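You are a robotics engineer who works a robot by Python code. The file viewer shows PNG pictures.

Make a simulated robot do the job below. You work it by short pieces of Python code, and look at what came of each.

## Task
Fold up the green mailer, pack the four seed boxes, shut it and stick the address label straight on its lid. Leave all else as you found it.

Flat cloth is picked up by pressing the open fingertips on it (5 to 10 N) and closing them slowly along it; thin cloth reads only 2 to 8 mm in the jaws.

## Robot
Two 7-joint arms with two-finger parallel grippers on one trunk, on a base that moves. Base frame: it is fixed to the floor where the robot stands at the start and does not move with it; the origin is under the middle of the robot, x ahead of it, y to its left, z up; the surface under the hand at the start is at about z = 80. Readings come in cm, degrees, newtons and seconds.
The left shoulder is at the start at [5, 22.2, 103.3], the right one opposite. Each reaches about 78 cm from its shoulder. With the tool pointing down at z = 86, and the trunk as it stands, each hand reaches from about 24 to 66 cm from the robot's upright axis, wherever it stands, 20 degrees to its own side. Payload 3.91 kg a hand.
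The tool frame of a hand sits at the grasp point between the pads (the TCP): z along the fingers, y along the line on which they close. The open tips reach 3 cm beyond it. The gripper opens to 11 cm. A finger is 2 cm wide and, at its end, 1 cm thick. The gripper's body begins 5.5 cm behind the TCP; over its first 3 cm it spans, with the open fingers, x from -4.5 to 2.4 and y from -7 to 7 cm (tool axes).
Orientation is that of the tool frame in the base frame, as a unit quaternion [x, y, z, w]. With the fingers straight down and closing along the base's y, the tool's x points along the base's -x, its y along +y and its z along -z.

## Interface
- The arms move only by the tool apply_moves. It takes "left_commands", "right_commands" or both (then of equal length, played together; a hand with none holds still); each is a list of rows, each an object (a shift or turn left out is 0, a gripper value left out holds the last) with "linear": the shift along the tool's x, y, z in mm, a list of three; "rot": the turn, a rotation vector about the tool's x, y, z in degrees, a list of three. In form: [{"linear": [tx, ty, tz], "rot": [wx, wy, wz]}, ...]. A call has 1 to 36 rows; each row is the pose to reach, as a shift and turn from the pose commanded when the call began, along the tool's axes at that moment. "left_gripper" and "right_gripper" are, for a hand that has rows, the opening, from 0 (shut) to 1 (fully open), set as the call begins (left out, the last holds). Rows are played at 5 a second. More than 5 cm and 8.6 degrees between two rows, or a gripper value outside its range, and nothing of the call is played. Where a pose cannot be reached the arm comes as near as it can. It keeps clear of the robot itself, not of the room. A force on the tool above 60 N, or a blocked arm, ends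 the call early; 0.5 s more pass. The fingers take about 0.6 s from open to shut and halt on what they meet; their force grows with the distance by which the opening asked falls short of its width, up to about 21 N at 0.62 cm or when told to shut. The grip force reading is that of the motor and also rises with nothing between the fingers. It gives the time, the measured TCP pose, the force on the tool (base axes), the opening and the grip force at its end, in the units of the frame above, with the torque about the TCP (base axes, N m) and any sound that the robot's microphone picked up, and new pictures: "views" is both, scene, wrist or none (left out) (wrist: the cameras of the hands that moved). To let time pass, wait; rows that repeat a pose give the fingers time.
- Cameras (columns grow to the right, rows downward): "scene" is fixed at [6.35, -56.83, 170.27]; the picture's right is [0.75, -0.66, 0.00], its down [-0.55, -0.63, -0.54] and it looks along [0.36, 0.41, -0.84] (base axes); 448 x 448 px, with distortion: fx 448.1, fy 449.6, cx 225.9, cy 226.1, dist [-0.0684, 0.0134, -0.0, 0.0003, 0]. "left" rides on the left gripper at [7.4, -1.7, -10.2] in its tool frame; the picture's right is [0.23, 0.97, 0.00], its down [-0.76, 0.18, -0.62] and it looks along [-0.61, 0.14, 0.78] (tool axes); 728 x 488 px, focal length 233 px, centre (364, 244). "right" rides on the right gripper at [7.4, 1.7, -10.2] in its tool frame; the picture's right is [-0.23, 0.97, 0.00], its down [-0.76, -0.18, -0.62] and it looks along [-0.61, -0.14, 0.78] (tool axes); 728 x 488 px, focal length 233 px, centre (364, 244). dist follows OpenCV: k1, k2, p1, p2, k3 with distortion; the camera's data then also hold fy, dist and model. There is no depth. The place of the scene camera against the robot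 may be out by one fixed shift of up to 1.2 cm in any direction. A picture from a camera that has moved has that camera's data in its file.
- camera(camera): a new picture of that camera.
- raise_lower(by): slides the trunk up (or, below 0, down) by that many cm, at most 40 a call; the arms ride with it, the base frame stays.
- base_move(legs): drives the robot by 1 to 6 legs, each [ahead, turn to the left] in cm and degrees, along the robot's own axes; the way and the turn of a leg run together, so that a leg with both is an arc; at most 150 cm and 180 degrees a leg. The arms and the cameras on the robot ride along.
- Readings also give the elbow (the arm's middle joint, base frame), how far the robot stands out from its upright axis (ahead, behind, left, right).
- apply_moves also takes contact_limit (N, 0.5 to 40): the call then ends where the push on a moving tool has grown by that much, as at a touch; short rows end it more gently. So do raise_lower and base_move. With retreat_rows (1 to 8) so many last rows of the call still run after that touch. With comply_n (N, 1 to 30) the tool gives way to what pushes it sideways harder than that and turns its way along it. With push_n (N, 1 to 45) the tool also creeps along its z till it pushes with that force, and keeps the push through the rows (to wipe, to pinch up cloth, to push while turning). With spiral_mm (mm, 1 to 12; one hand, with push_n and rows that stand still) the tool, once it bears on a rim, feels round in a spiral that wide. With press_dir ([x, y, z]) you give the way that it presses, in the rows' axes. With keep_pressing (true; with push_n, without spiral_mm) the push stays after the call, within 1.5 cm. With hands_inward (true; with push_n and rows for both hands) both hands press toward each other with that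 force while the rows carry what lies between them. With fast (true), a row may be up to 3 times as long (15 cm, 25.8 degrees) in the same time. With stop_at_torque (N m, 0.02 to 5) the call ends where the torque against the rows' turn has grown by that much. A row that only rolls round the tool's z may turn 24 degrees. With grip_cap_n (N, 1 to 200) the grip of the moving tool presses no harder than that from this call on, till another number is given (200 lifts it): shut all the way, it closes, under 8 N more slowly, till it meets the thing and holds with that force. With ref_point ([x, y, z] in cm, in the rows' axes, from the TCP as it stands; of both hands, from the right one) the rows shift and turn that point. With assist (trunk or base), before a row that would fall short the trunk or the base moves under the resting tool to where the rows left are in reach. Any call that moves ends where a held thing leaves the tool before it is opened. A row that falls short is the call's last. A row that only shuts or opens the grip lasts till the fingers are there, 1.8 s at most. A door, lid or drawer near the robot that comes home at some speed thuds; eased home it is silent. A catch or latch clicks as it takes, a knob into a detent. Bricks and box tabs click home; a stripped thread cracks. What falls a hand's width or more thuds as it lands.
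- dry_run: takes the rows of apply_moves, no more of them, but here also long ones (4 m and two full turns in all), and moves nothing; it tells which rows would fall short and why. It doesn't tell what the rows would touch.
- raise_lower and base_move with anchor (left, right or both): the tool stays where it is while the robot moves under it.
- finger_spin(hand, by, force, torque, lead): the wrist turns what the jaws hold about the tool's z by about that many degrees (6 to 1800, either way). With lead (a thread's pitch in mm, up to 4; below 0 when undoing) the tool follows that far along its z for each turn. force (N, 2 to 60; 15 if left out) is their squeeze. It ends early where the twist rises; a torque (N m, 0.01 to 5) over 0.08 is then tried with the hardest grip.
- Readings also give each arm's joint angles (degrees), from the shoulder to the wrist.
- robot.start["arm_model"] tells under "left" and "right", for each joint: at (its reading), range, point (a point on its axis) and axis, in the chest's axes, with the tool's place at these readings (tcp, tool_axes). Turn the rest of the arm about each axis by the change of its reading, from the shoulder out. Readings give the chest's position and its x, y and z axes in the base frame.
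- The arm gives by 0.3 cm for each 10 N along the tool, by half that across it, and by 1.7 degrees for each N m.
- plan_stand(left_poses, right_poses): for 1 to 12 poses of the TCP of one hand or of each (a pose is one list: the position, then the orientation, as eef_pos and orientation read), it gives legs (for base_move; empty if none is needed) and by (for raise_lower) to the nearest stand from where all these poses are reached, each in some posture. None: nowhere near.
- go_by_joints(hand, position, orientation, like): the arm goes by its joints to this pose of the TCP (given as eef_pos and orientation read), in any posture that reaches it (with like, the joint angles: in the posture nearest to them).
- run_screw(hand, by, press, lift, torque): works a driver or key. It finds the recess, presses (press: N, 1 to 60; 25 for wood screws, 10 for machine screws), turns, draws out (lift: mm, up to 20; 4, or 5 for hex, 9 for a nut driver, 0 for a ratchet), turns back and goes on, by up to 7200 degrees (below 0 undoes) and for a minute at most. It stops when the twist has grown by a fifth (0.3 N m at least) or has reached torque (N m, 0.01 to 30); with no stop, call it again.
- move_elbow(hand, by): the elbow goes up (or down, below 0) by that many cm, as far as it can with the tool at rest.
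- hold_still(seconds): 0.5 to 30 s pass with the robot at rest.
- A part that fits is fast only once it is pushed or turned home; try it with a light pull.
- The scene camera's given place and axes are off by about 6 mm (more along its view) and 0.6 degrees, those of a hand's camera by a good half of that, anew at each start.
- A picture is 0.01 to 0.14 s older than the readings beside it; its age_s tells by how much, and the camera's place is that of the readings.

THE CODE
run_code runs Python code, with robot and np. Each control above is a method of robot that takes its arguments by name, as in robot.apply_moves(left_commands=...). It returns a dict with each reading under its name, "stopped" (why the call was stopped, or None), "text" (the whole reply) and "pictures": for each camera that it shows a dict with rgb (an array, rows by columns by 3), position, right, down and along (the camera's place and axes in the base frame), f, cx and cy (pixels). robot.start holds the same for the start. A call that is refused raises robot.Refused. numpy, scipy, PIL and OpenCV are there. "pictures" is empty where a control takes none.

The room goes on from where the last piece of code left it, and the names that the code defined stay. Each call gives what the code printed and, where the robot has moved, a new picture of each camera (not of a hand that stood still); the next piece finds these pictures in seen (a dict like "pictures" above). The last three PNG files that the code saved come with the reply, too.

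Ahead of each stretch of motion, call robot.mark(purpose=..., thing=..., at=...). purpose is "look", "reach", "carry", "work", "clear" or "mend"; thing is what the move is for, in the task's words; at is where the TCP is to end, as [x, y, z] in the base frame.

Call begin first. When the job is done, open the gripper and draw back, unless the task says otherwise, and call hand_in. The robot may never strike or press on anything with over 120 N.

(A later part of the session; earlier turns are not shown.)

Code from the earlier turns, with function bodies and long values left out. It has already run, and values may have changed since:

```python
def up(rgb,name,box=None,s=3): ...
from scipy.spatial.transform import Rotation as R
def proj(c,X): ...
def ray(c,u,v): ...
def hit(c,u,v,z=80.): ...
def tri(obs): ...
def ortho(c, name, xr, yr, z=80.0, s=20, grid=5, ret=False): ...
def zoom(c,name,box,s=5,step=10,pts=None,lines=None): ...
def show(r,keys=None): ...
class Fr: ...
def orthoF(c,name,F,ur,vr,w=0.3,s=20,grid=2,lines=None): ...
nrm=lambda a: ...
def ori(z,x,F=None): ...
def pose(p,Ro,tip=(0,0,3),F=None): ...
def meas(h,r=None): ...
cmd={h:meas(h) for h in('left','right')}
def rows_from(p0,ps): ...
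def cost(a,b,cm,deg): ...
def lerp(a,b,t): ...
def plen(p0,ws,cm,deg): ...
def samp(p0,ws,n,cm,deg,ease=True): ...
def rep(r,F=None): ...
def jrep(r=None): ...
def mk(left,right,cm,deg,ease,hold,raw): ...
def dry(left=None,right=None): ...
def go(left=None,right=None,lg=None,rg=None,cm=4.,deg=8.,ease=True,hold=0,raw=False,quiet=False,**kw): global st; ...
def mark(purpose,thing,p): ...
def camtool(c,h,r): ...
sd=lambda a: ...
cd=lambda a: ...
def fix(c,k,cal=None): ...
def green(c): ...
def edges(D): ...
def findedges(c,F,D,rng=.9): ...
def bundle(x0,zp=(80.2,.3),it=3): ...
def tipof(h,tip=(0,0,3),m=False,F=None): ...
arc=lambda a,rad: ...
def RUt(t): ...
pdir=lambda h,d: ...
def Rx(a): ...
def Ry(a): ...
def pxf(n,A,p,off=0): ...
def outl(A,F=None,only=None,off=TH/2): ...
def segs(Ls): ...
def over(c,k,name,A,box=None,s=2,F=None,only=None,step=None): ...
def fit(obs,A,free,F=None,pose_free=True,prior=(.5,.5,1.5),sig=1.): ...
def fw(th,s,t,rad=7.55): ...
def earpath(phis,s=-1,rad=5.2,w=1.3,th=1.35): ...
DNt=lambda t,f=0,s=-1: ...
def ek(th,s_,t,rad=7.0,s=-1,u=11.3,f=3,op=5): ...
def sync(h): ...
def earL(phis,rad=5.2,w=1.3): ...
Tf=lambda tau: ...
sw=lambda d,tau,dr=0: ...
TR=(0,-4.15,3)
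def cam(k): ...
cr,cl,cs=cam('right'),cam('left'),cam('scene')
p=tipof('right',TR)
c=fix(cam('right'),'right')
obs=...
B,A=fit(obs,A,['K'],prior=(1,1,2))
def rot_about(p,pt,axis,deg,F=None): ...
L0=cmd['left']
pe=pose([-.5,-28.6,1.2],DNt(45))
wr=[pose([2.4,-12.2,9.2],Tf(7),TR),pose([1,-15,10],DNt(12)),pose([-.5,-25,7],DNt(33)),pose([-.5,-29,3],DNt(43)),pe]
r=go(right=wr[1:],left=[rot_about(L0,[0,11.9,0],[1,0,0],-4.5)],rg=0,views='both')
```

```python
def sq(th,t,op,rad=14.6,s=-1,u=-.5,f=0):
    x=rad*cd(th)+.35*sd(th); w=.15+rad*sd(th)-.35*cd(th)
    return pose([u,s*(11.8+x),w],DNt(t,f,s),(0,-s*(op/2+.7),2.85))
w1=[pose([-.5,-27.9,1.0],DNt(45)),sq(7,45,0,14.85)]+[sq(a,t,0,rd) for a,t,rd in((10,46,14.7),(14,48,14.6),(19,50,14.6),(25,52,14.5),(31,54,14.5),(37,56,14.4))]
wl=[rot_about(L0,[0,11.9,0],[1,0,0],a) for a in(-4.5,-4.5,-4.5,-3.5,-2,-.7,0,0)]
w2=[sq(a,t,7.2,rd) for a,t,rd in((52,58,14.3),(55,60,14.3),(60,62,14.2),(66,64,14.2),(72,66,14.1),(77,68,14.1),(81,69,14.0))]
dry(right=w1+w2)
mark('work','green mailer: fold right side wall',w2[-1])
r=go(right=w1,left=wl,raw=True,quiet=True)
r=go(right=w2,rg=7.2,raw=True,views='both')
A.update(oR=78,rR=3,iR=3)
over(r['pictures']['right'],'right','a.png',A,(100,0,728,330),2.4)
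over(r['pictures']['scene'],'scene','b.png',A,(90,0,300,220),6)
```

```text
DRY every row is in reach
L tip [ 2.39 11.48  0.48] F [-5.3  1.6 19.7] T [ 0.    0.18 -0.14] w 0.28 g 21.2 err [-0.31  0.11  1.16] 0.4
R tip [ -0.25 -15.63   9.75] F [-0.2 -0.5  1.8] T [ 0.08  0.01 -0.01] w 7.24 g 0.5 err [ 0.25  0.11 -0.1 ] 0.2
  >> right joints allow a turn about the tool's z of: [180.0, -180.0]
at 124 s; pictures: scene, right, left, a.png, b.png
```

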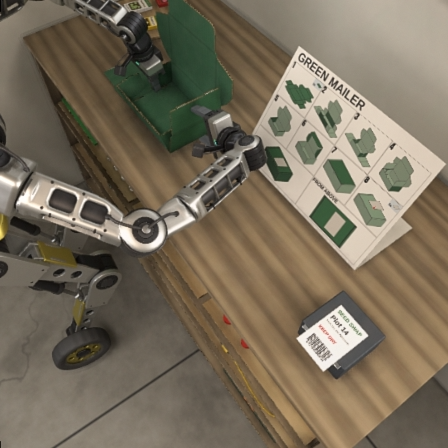

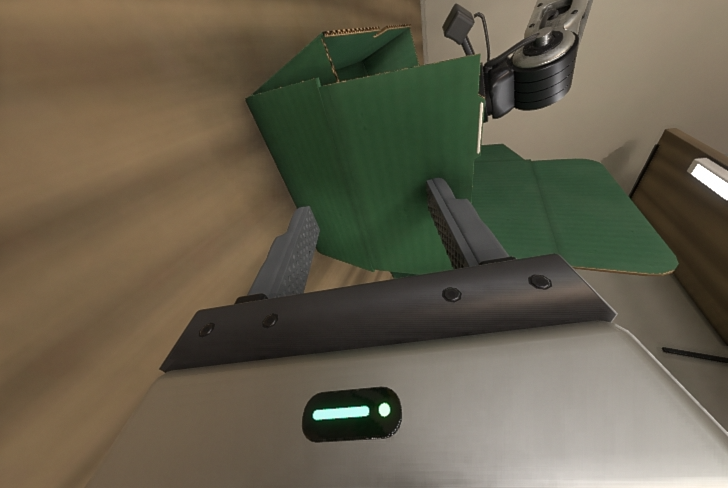

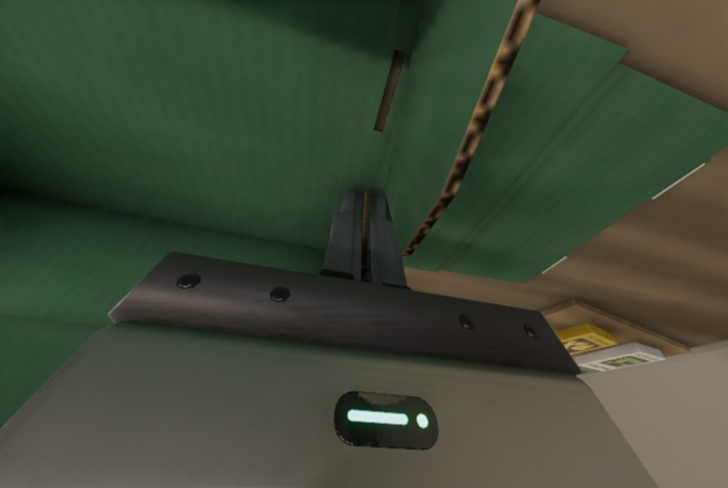

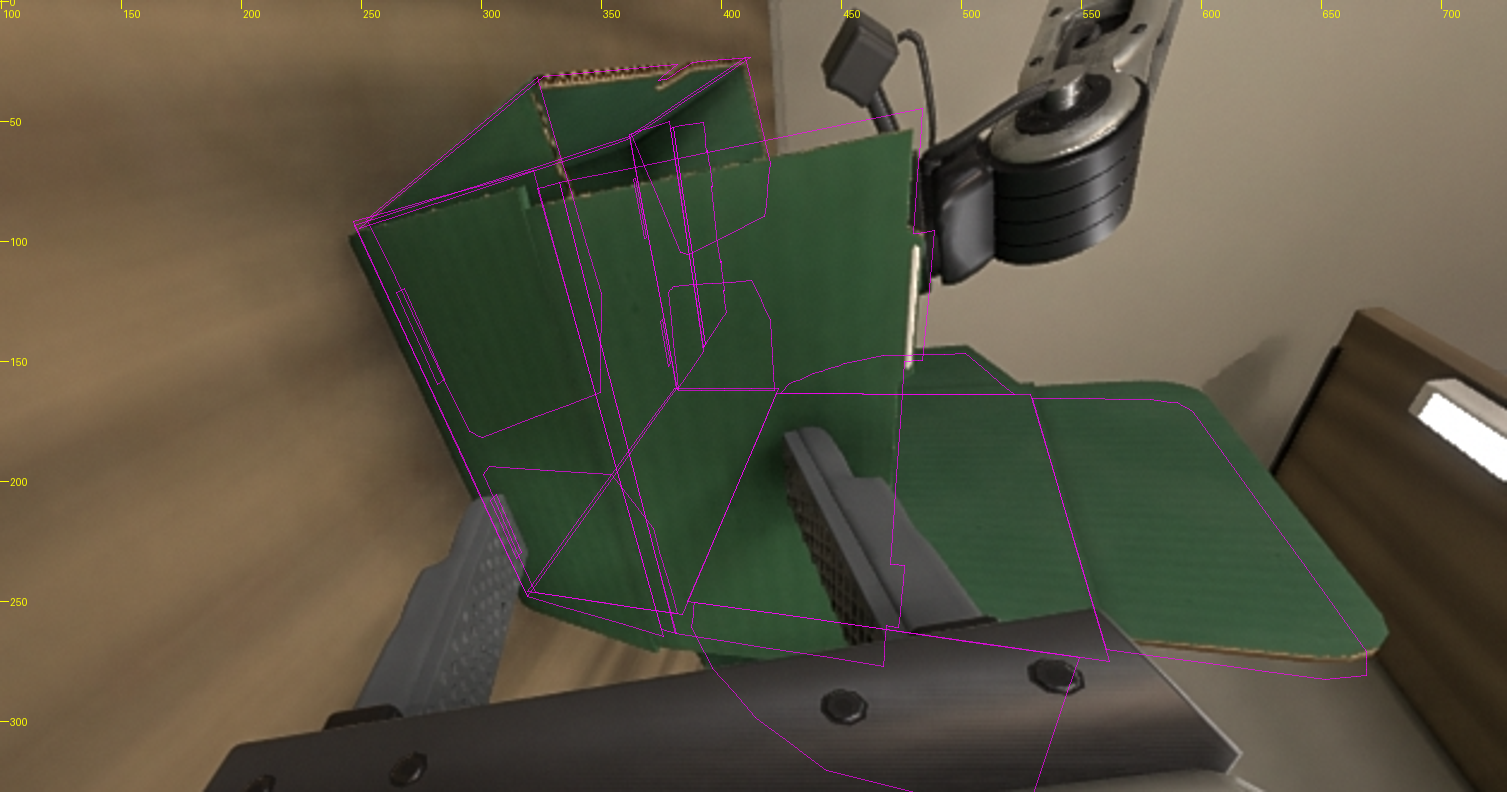

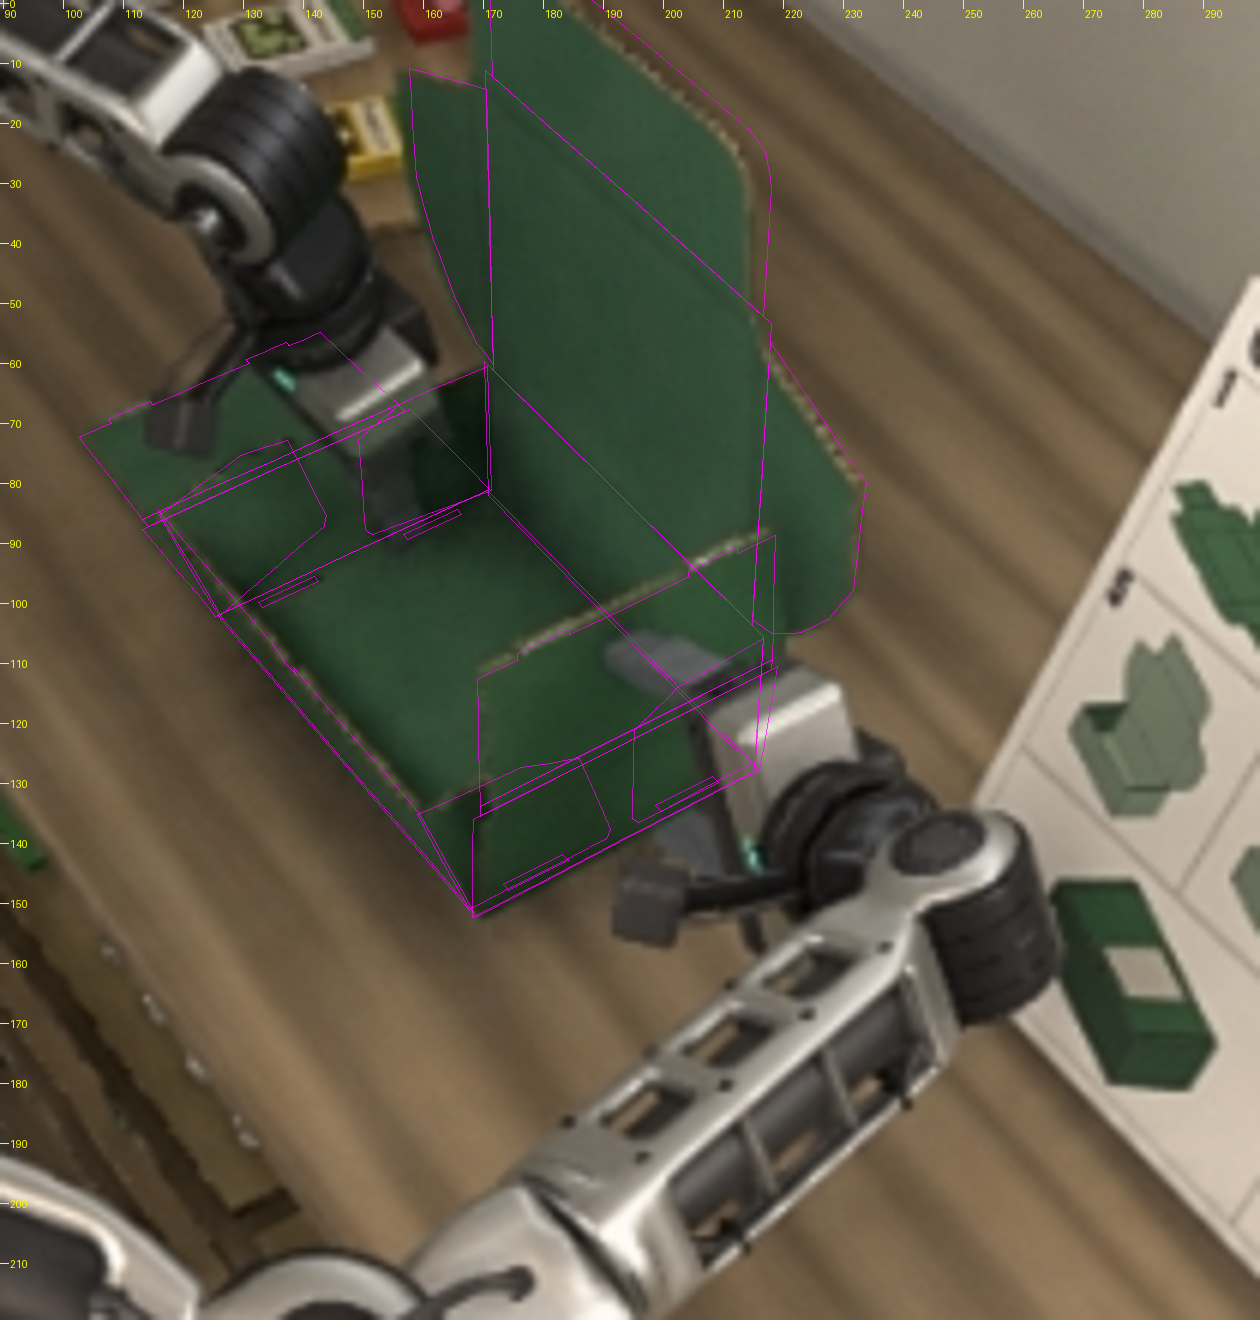

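```python
def rl(phi,t,op,rr=None,s=-1,u=-.5,ox=.28,f=0):
    g1=min(phi*.58,90); K=np.array([-.65*sd(g1),7.8+.65*cd(g1)])
    if rr is None: rr=(op*cd(t)+K[0]-ox+.15*cd(phi))/sd(phi)
    q=K+rr*np.array([-sd(phi),cd(phi)])+.15*np.array([cd(phi),sd(phi)])
    return pose([u,s*(11.8+q[0]),q[1]],DNt(t,f,s),(0,-s*op/2,3))
w3=[sq(85,69,7.2,14),sq(89,68,7.2,14),rl(7,67,7.2,4.9),rl(18,64,7.2,5.0),rl(30,60,7.2,5.2)]+[rl(p,t,7.2) for p,t in((42,55.5),(52,48.5),(62,41),(72,34),(82,28),(92,23.5),(101,21),(108,19.5),(112,18.5))]
for p in w3: print(B.l(p[0]+p[1].apply([0,3.6,3]))[1:].round(1),B.l(p[0]+p[1].apply([0,-3.6,3]))[1:].round(1),end=' | ')
dry(right=w3)
mark('work','green mailer: roll right inner wall',w3[-1])
r=go(right=w3,raw=True,hold=1,views='wrist')
A.update(oR=90,rR=62,iR=50)
over(r['pictures']['right'],'right','a.png',A,(100,0,728,330),2.4,only=['oR','rR','iR','eFR','eKR','F'])
over(cam('scene'),'scene','b.png',A,(90,0,300,220),6,only=['oR','rR','iR','eFR','eKR','F'])
```

```text
[-13.5  13.4] [-16.1   6.6] | [-12.5  13.4] [-15.2   6.8] | [-11.3  13.3] [-14.1   6.7] | [-10.3  13.2] [-13.4   6.8] | [-9.1 13. ] [-12.7   6.8] | [-8.  12.5] [-12.1   6.6] | [-7.3 11.8] [-12.1   6.4] | [-6.6 11. ] [-12.1   6.3] | [-6.1 10.2] [-12.1   6.1] | [-5.7  9.2] [-12.1   5.8] | [-5.5  8.1] [-12.1   5.3] | [-5.4  7.1] [-12.1   4.6] | [-5.3  6.3] [-12.1   3.9] | [-5.3  5.8] [-12.1   3.5] | DRY every row is in reach
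L tip [ 2.4  11.48  0.48] F [-3.7  2.  19.9] T [ 0.03  0.22 -0.11] w 0.28 g 20.8 err [-0.3   0.11  1.16] 0.4
R tip [-0.4  -8.6   5.31] F [ 1.1 -3.   9.3] T [ 0.37  0.02 -0.04] w 7.25 g 0.1 err [0.09 0.04 0.62] 0.6
  >> right joints allow a turn about the tool's z of: [120.0, -210.0]
at 128 s; pictures: scene, right, a.png, b.png
```

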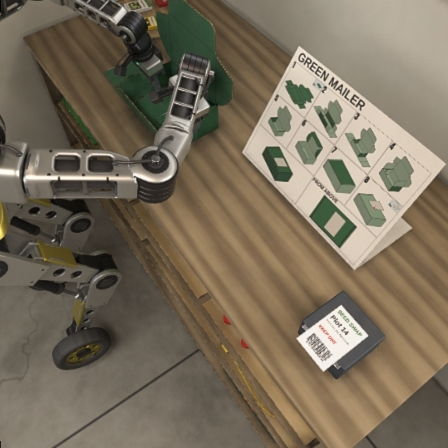

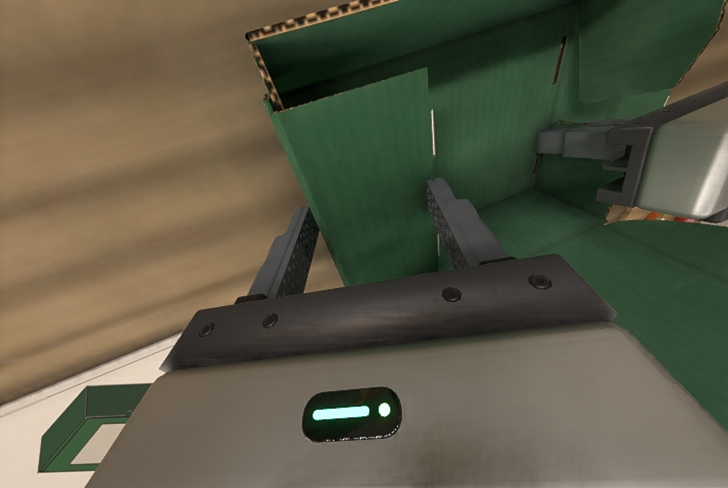

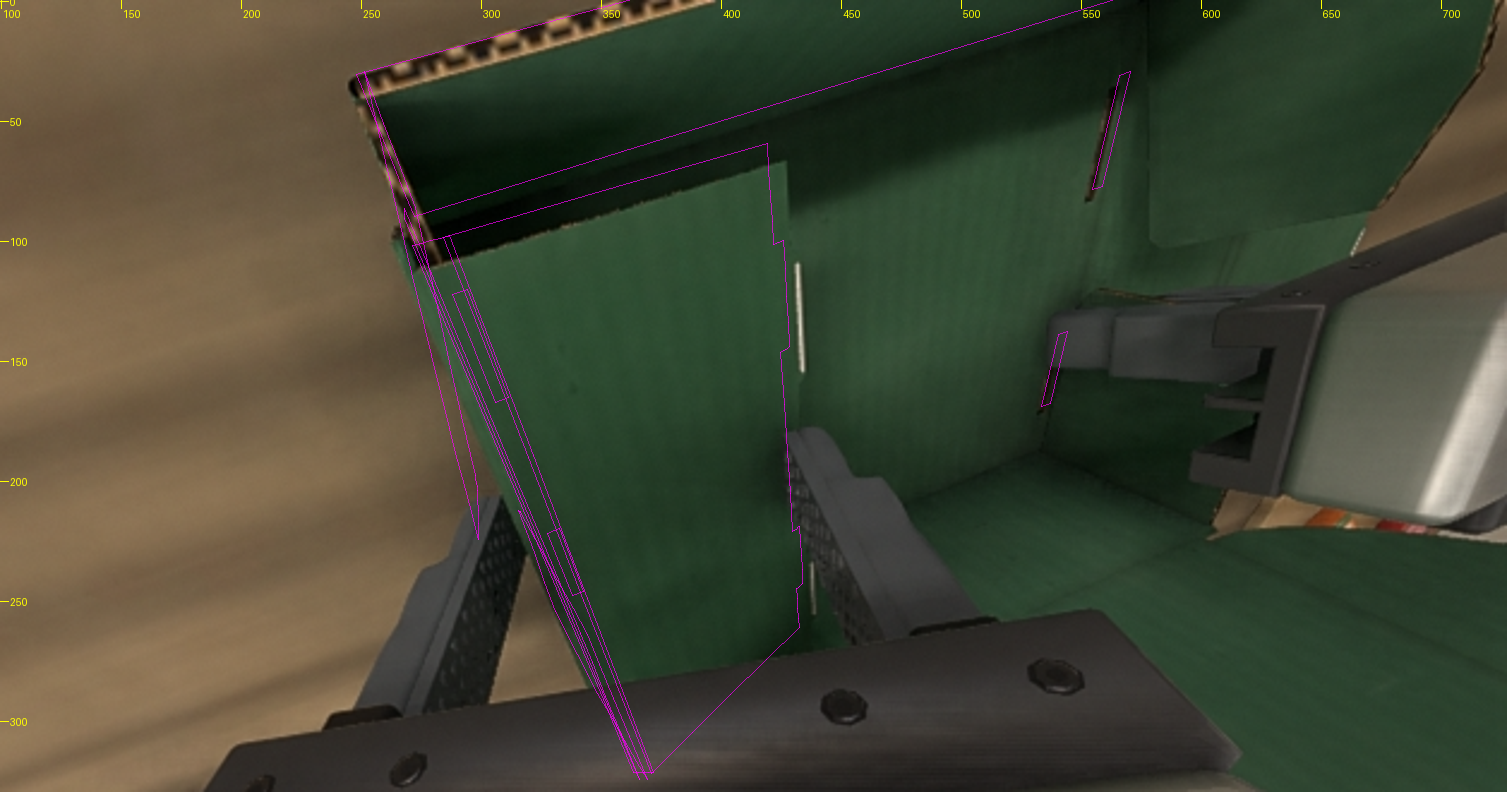

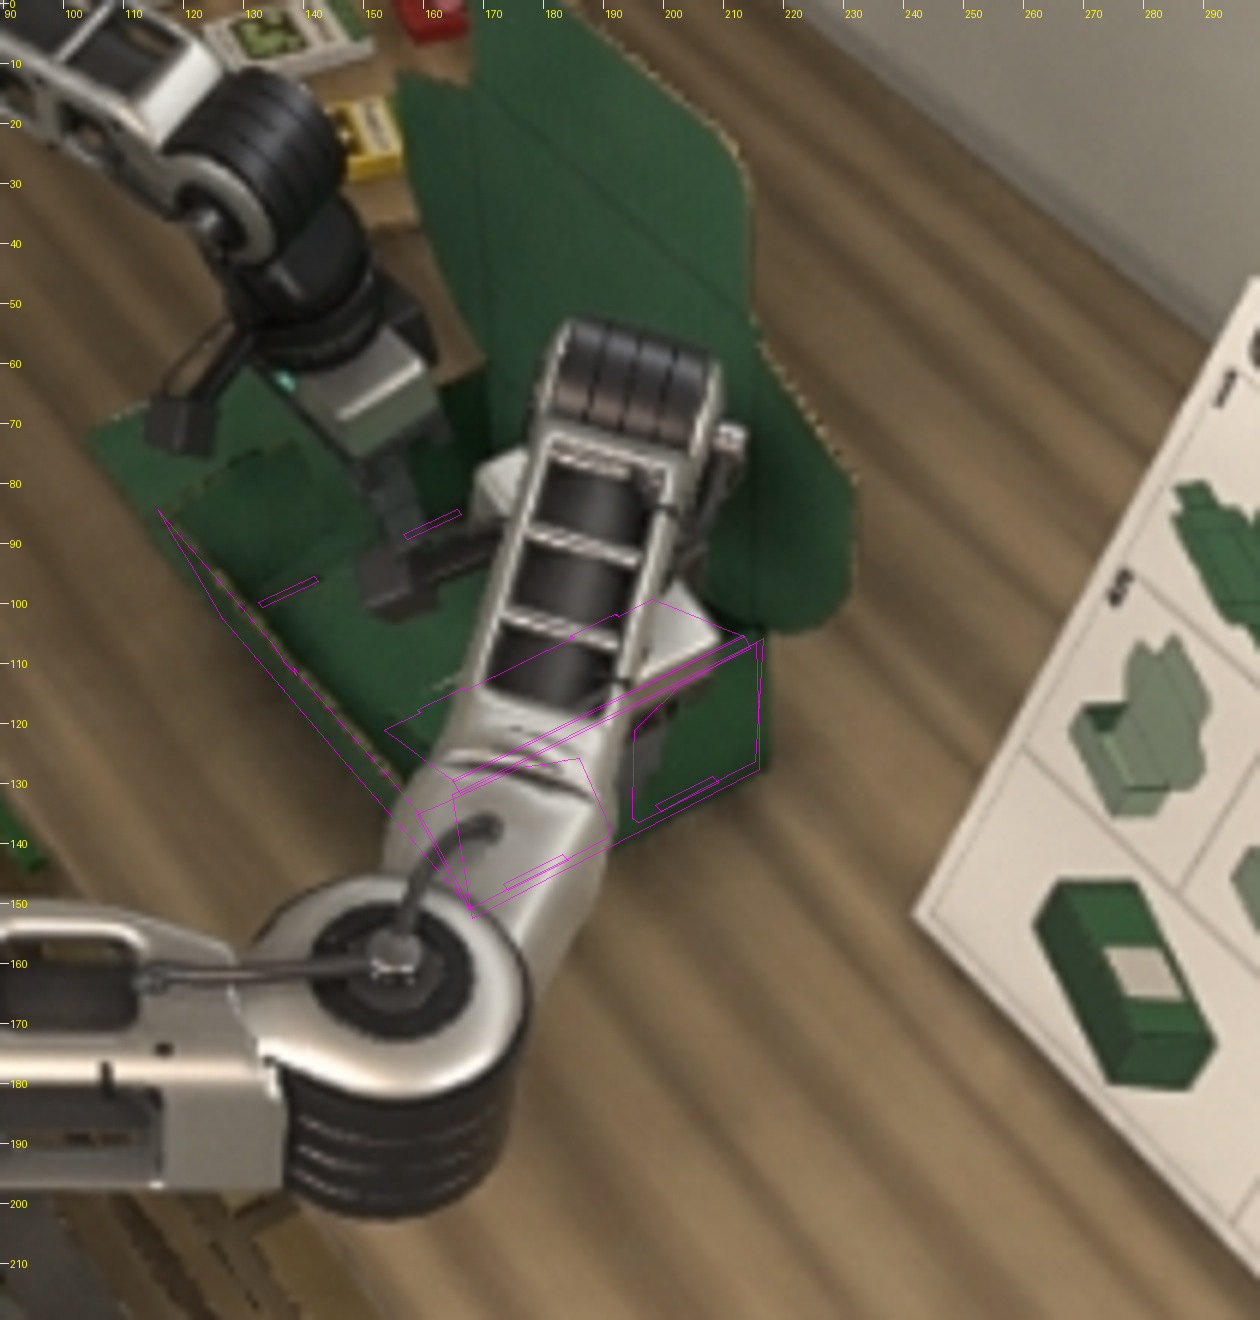

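```python
cr=cam('right'); cl=cam('left')
def gam(c,g=.6):
    o=dict(c); o['rgb']=(255*(np.asarray(c['rgb'])/255.)**g).astype('uint8'); return o
zoom(gam(cr),'a.png',(235,15,345,160),9,10)
zoom(gam(cr),'b.png',(240,40,560,300),4,20)
c=fix(cr,'right')
obs=[(c,(553.5,83),'base',(-2.5,11.17)),(c,(247,35),'F',(-15.25,-11.55),0),(c,(380,2),'F',[(-15.25,-2),(-15.25,-8)],0),(c,(263,98),'oR',(-7.7,-19.45),-.15),(c,(427,66.5),'iR',(-7.05,-27.6),-.15),(c,(431.5,109),'iR',(-5.05,-27.8),-.15),(c,(434,155),'iR',(-2.95,-27.8),-.15),(c,(438.5,255),'iR',(5.05,-27.8),-.15),(c,(283,109.5),'iR',[(-7.35,-20.1),(-7.05,-27.6)],-.15),(c,(343,286),'oR',[(0,-19.45),(5,-19.45)],-.15)]
B1,A1=fit(obs,A,['F','oR','rR','iR'],prior=(1,1,2))
```

```text
fit [55.95 25.03 80.  ] -5.23 d [ 0.29 -0.17  0.  ] {'F': np.float64(76.6), 'oR': np.float64(90.7), 'rR': np.float64(-1.3), 'iR': np.float64(107.6)} res [ 1.1  0.7  0.   1.2  1.3  0.1  1.2  0.3 -0.4  0.6  3.8 -0.4 -1.5 -1.2
  0.3 -1.6 -0.3]
at 128 s; pictures: a.png, b.png
```

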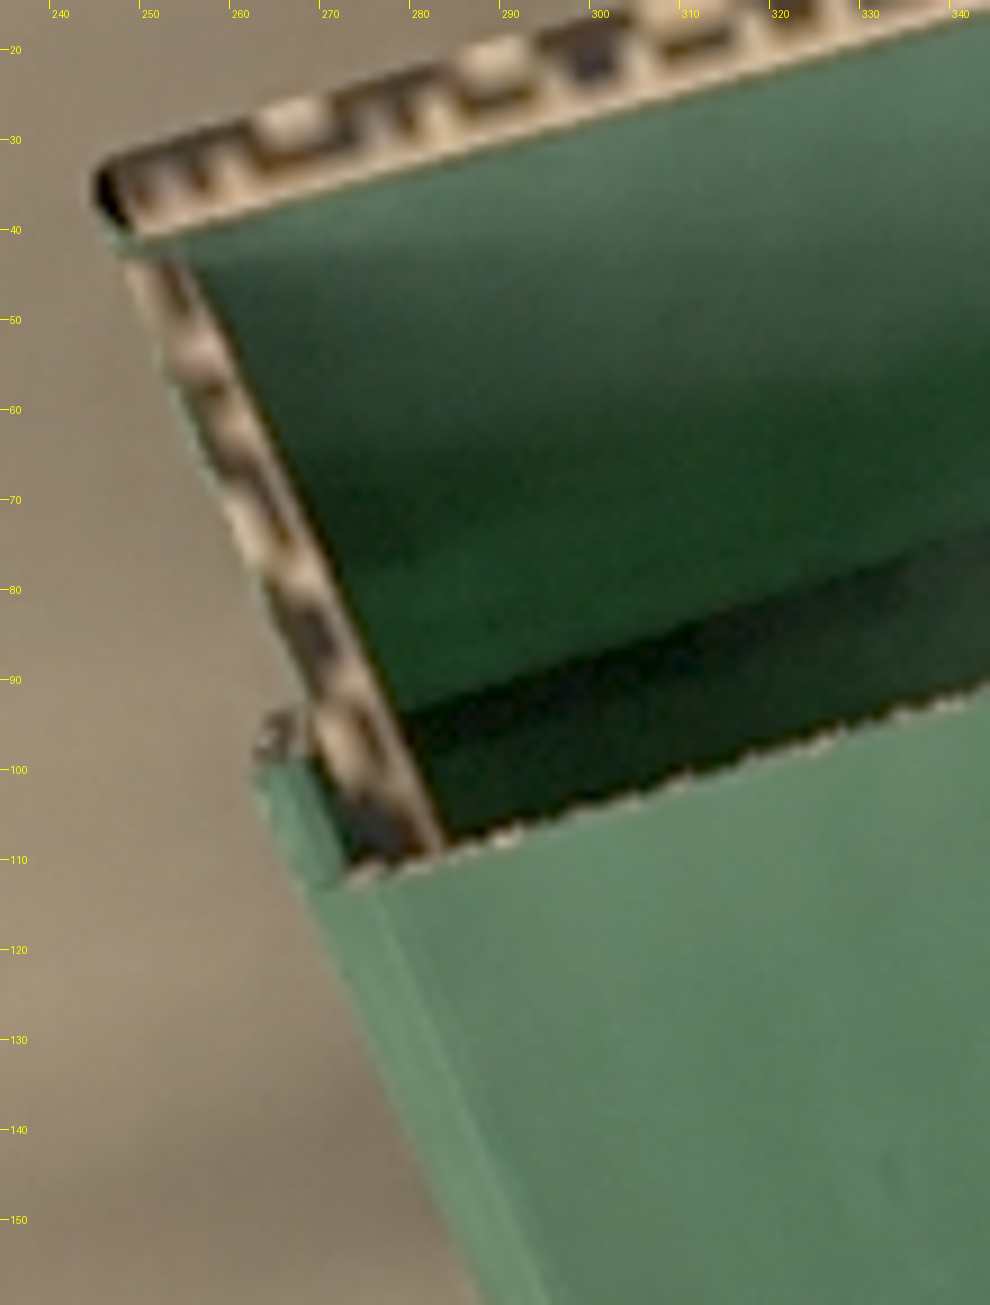

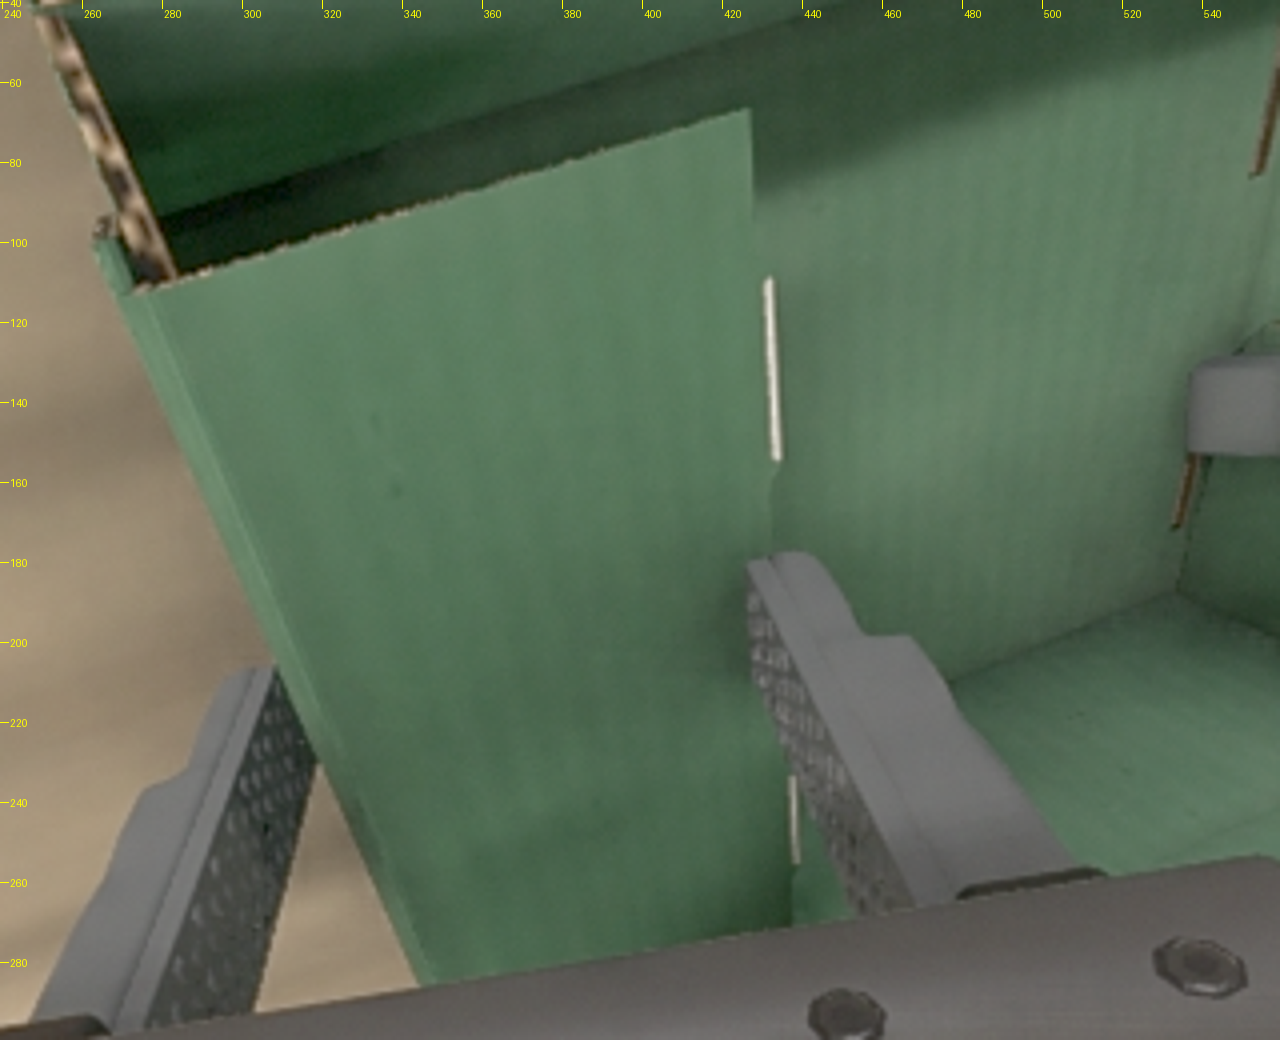

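```python
B=B1; A=A1
zoom(gam(cl,.5),'a.png',(0,60,240,440),3.5,20)
cs=cam('scene'); zoom(gam(cs),'b.png',(140,70,240,160),12,10)
over(gam(cl,.5),'left','c.png',A,(0,60,240,440),3.5)
```

```text
at 128 s; pictures: a.png, b.png, c.png
```

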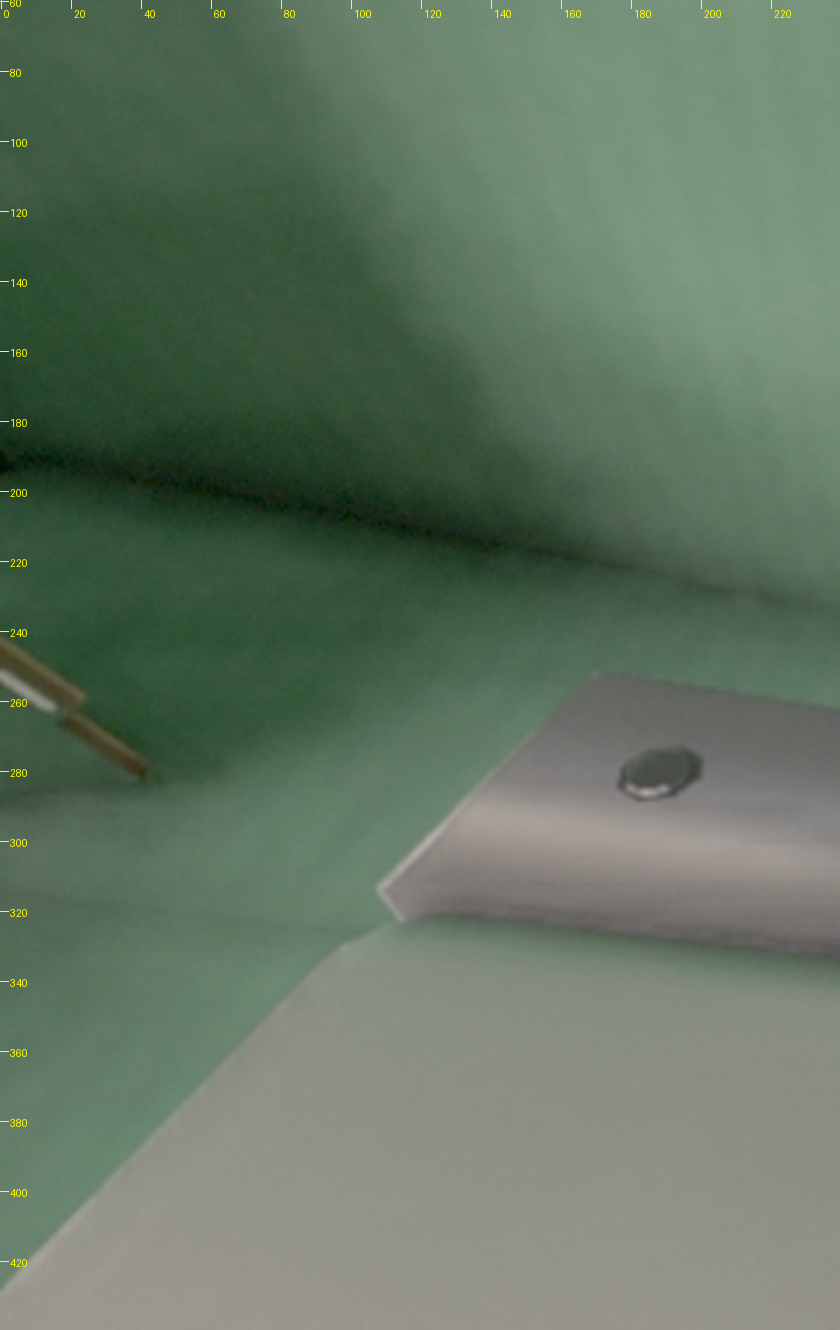

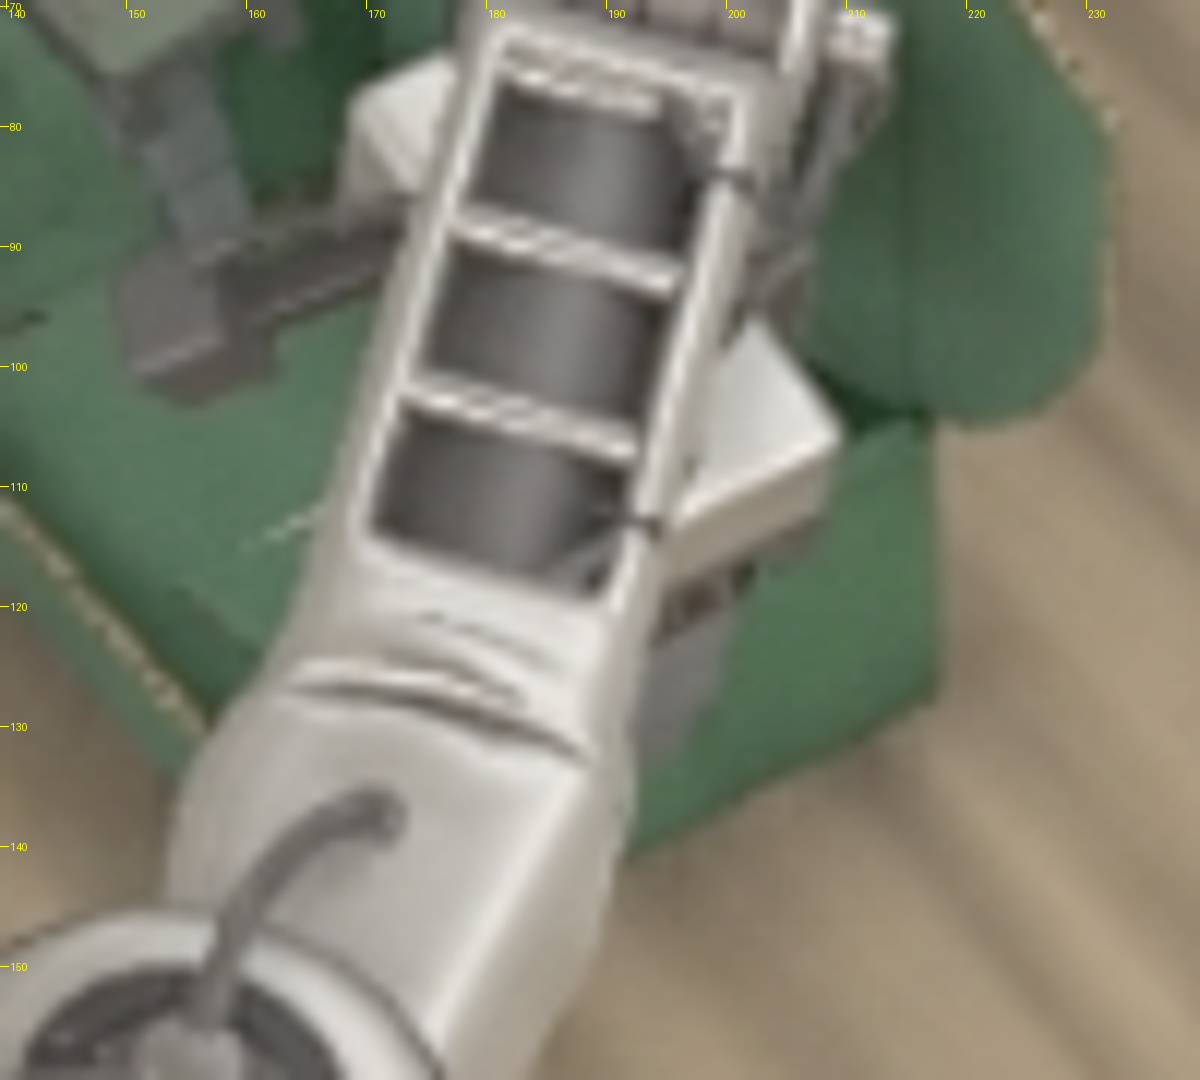

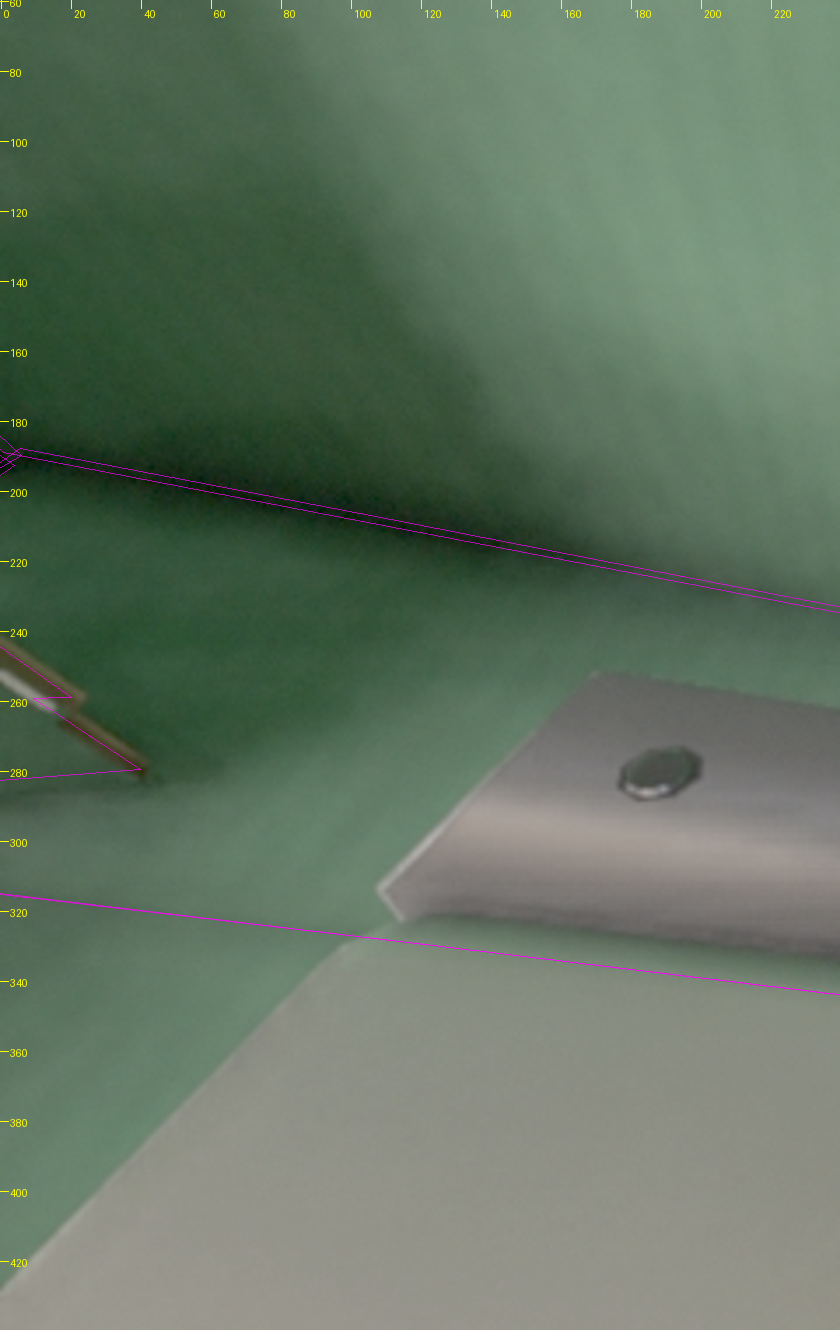

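```python
def qp(x,w,t,op,s=-1,u=-.6,f=0): return pose([u,s*(11.8+x),w],DNt(t,f,s),(0,-s*op/2,3))
sync('right'); print(tipof('right',(0,3.6,3)),tipof('right',(0,3.6,3),True))
mark('mend','green mailer: right inner wall',qp(-5.3,6.5,24,6.6))
r=go(right=[qp(x,w,t,6.6) for x,w,t in((-6.3,6.8,20),(-6.1,7.7,22),(-5.8,8.7,25),(-5.35,9.7,29),(-4.9,10.5,33),(-4.65,10.9,35))],rg=6.6,raw=True,hold=2,views='wrist')
zoom(gam(r['pictures']['right']),'a.png',(220,0,560,300),4,20)
zoom(gam(cam('scene')),'b.png',(140,70,240,160),12,10)
```

```text
[-0.67406483 -4.86842836  5.99688351] [-0.65287766 -5.03387826  6.48777052]
L tip [ 2.18 11.48  0.51] F [-0.7  1.2  3.4] T [ 0.21 -0.13  0.06] w 0.28 g 21.1 err [-0.13 -0.08  1.19] 0.3
R tip [-0.45 -9.03  6.82] F [ 0.  -0.3  1.1] T [ 0.04 -0.03  0.03] w 6.88 g 0.4 err [0. 0. 0.] 0.0
  >> right joints allow a turn about the tool's z of: [130.0, -210.0] | stopped in row 5 (right hand): the held thing left the tool; the commanded pose is now the measured one
at 129 s; pictures: scene, right, a.png, b.png
```

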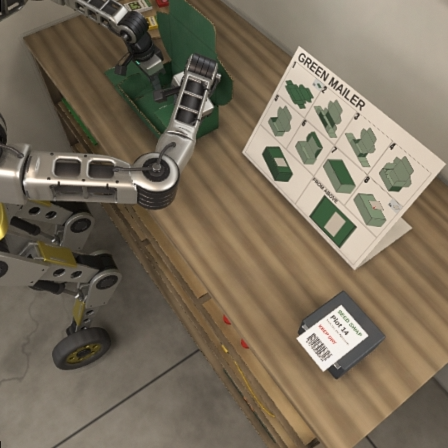

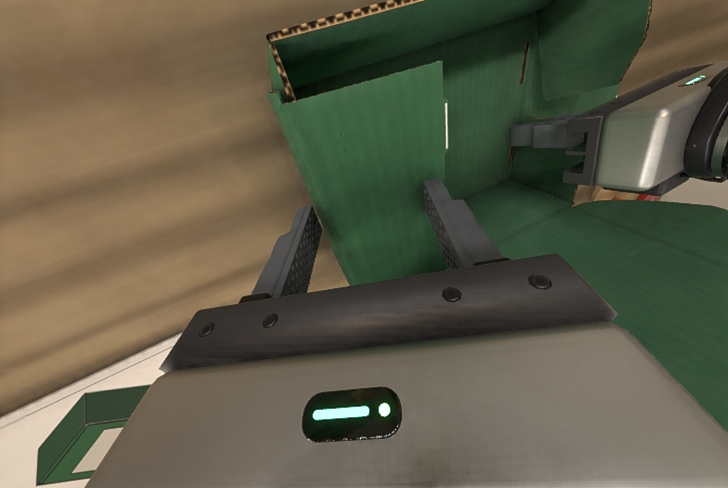

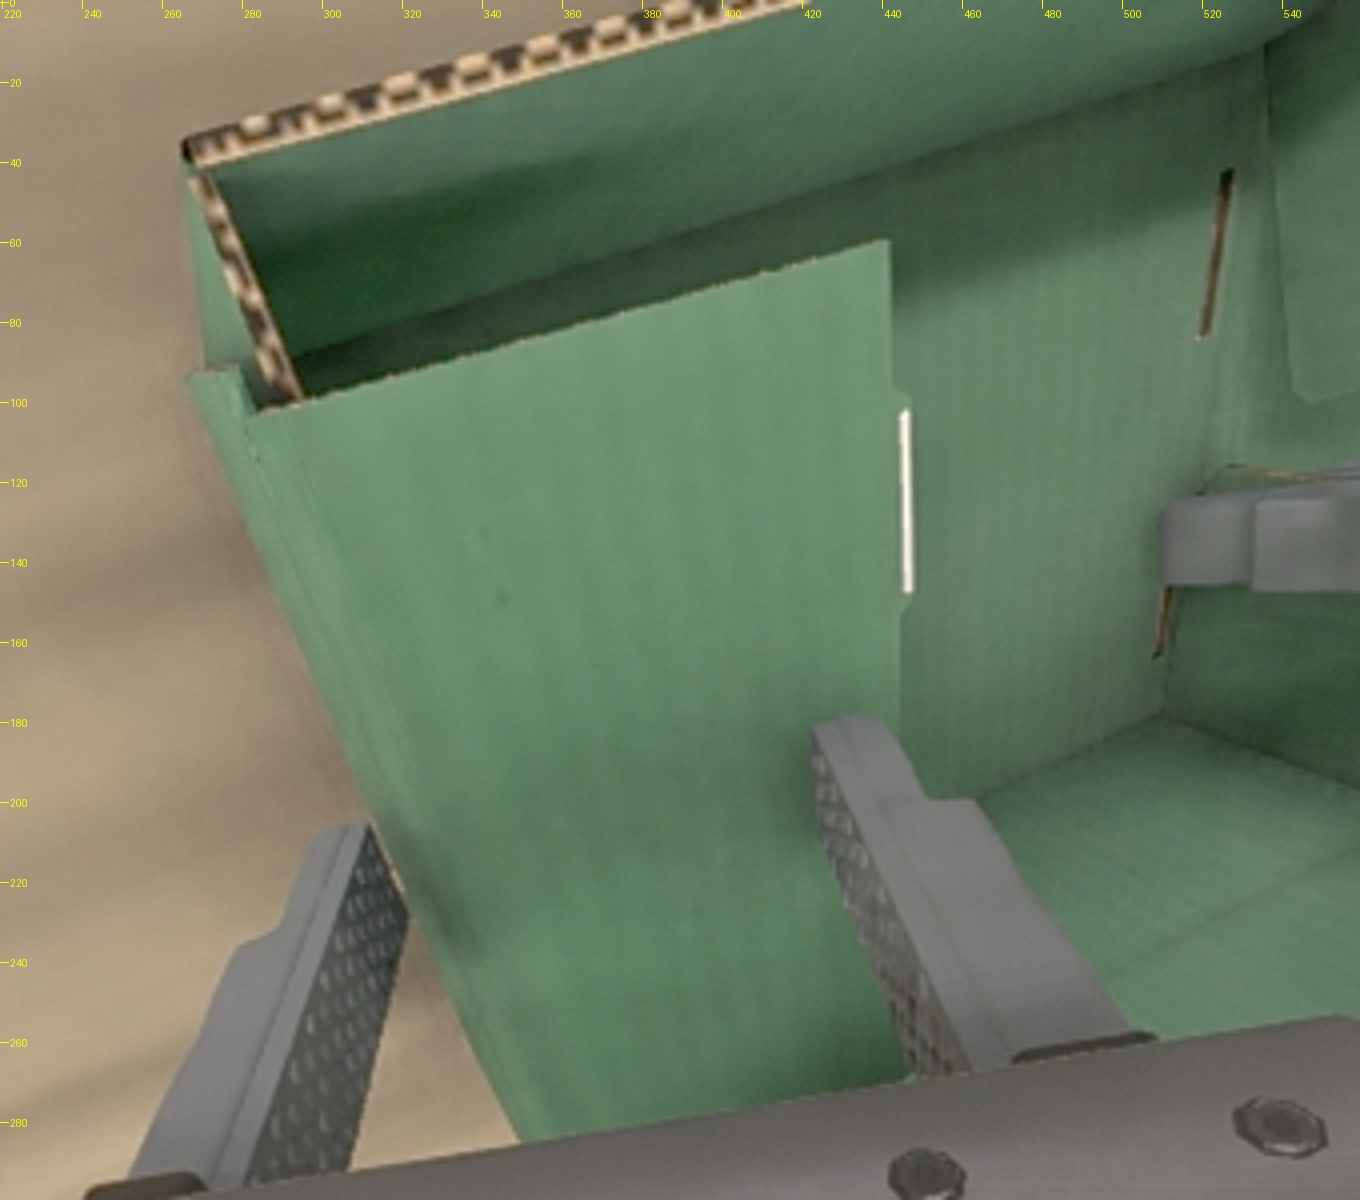

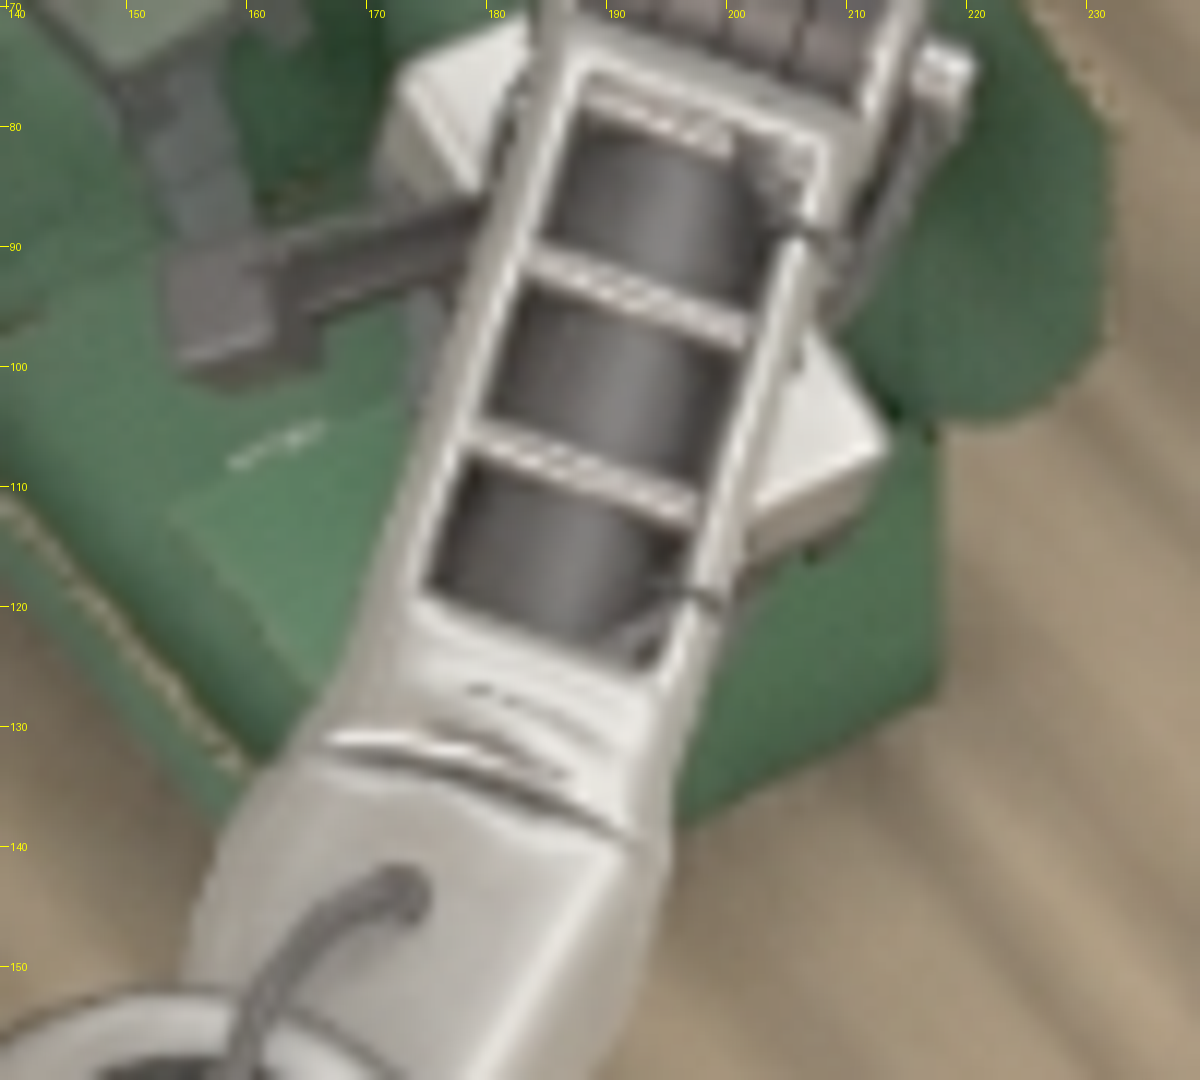

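```python
c=fix(r['pictures']['right'],'right')
obs=[(c,(520.5,83),'base',(-2.5,11.17)),(c,(526.5,42),'base',(-5.6,11.17)),(c,(266,37),'F',(-15.25,-11.55),0),(c,(400,3),'F',[(-15.25,-2),(-15.25,-8)],0),(c,(277,91.5),'oR',(-7.7,-19.45),-.1),(c,(266.5,93),'oR',(-7.7,-11.9),-.15),(c,(441.5,59),'iR',(-7.05,-27.6),-.15),(c,(445.5,101.5),'iR',(-5.05,-27.8),-.15),(c,(446,147.5),'iR',(-2.95,-27.8),-.15),(c,(283.5,102),'rR',(-7.35,-20.1),-.15)]
B1,A1=fit(obs,A,['F','oR','rR','iR'],prior=(1,1,2))
print(tipof('right',(0,3.44,3),True),tipof('right',(0,-3.44,3),True))
zoom(gam(r['pictures']['right']),'a.png',(255,70,325,140),16,10)
```

```text
fit [56.01 25.13 80.  ] -5.2 d [0.06 0.11 0.  ] {'F': np.float64(76.9), 'oR': np.float64(89.8), 'rR': np.float64(6.6), 'iR': np.float64(86.6)} res [ 1.5  0.2  2.   0.  -0.   0.5  0.5  0.1  0.2 -2.1 -1.4  0.1  0.4  0.
  4.4  0.  -0.9  0.  -0.1]
[-0.47078772 -5.88491652  8.21218317] [ -0.43885107 -12.18048291   5.43743564]
at 129 s; pictures: a.png
```

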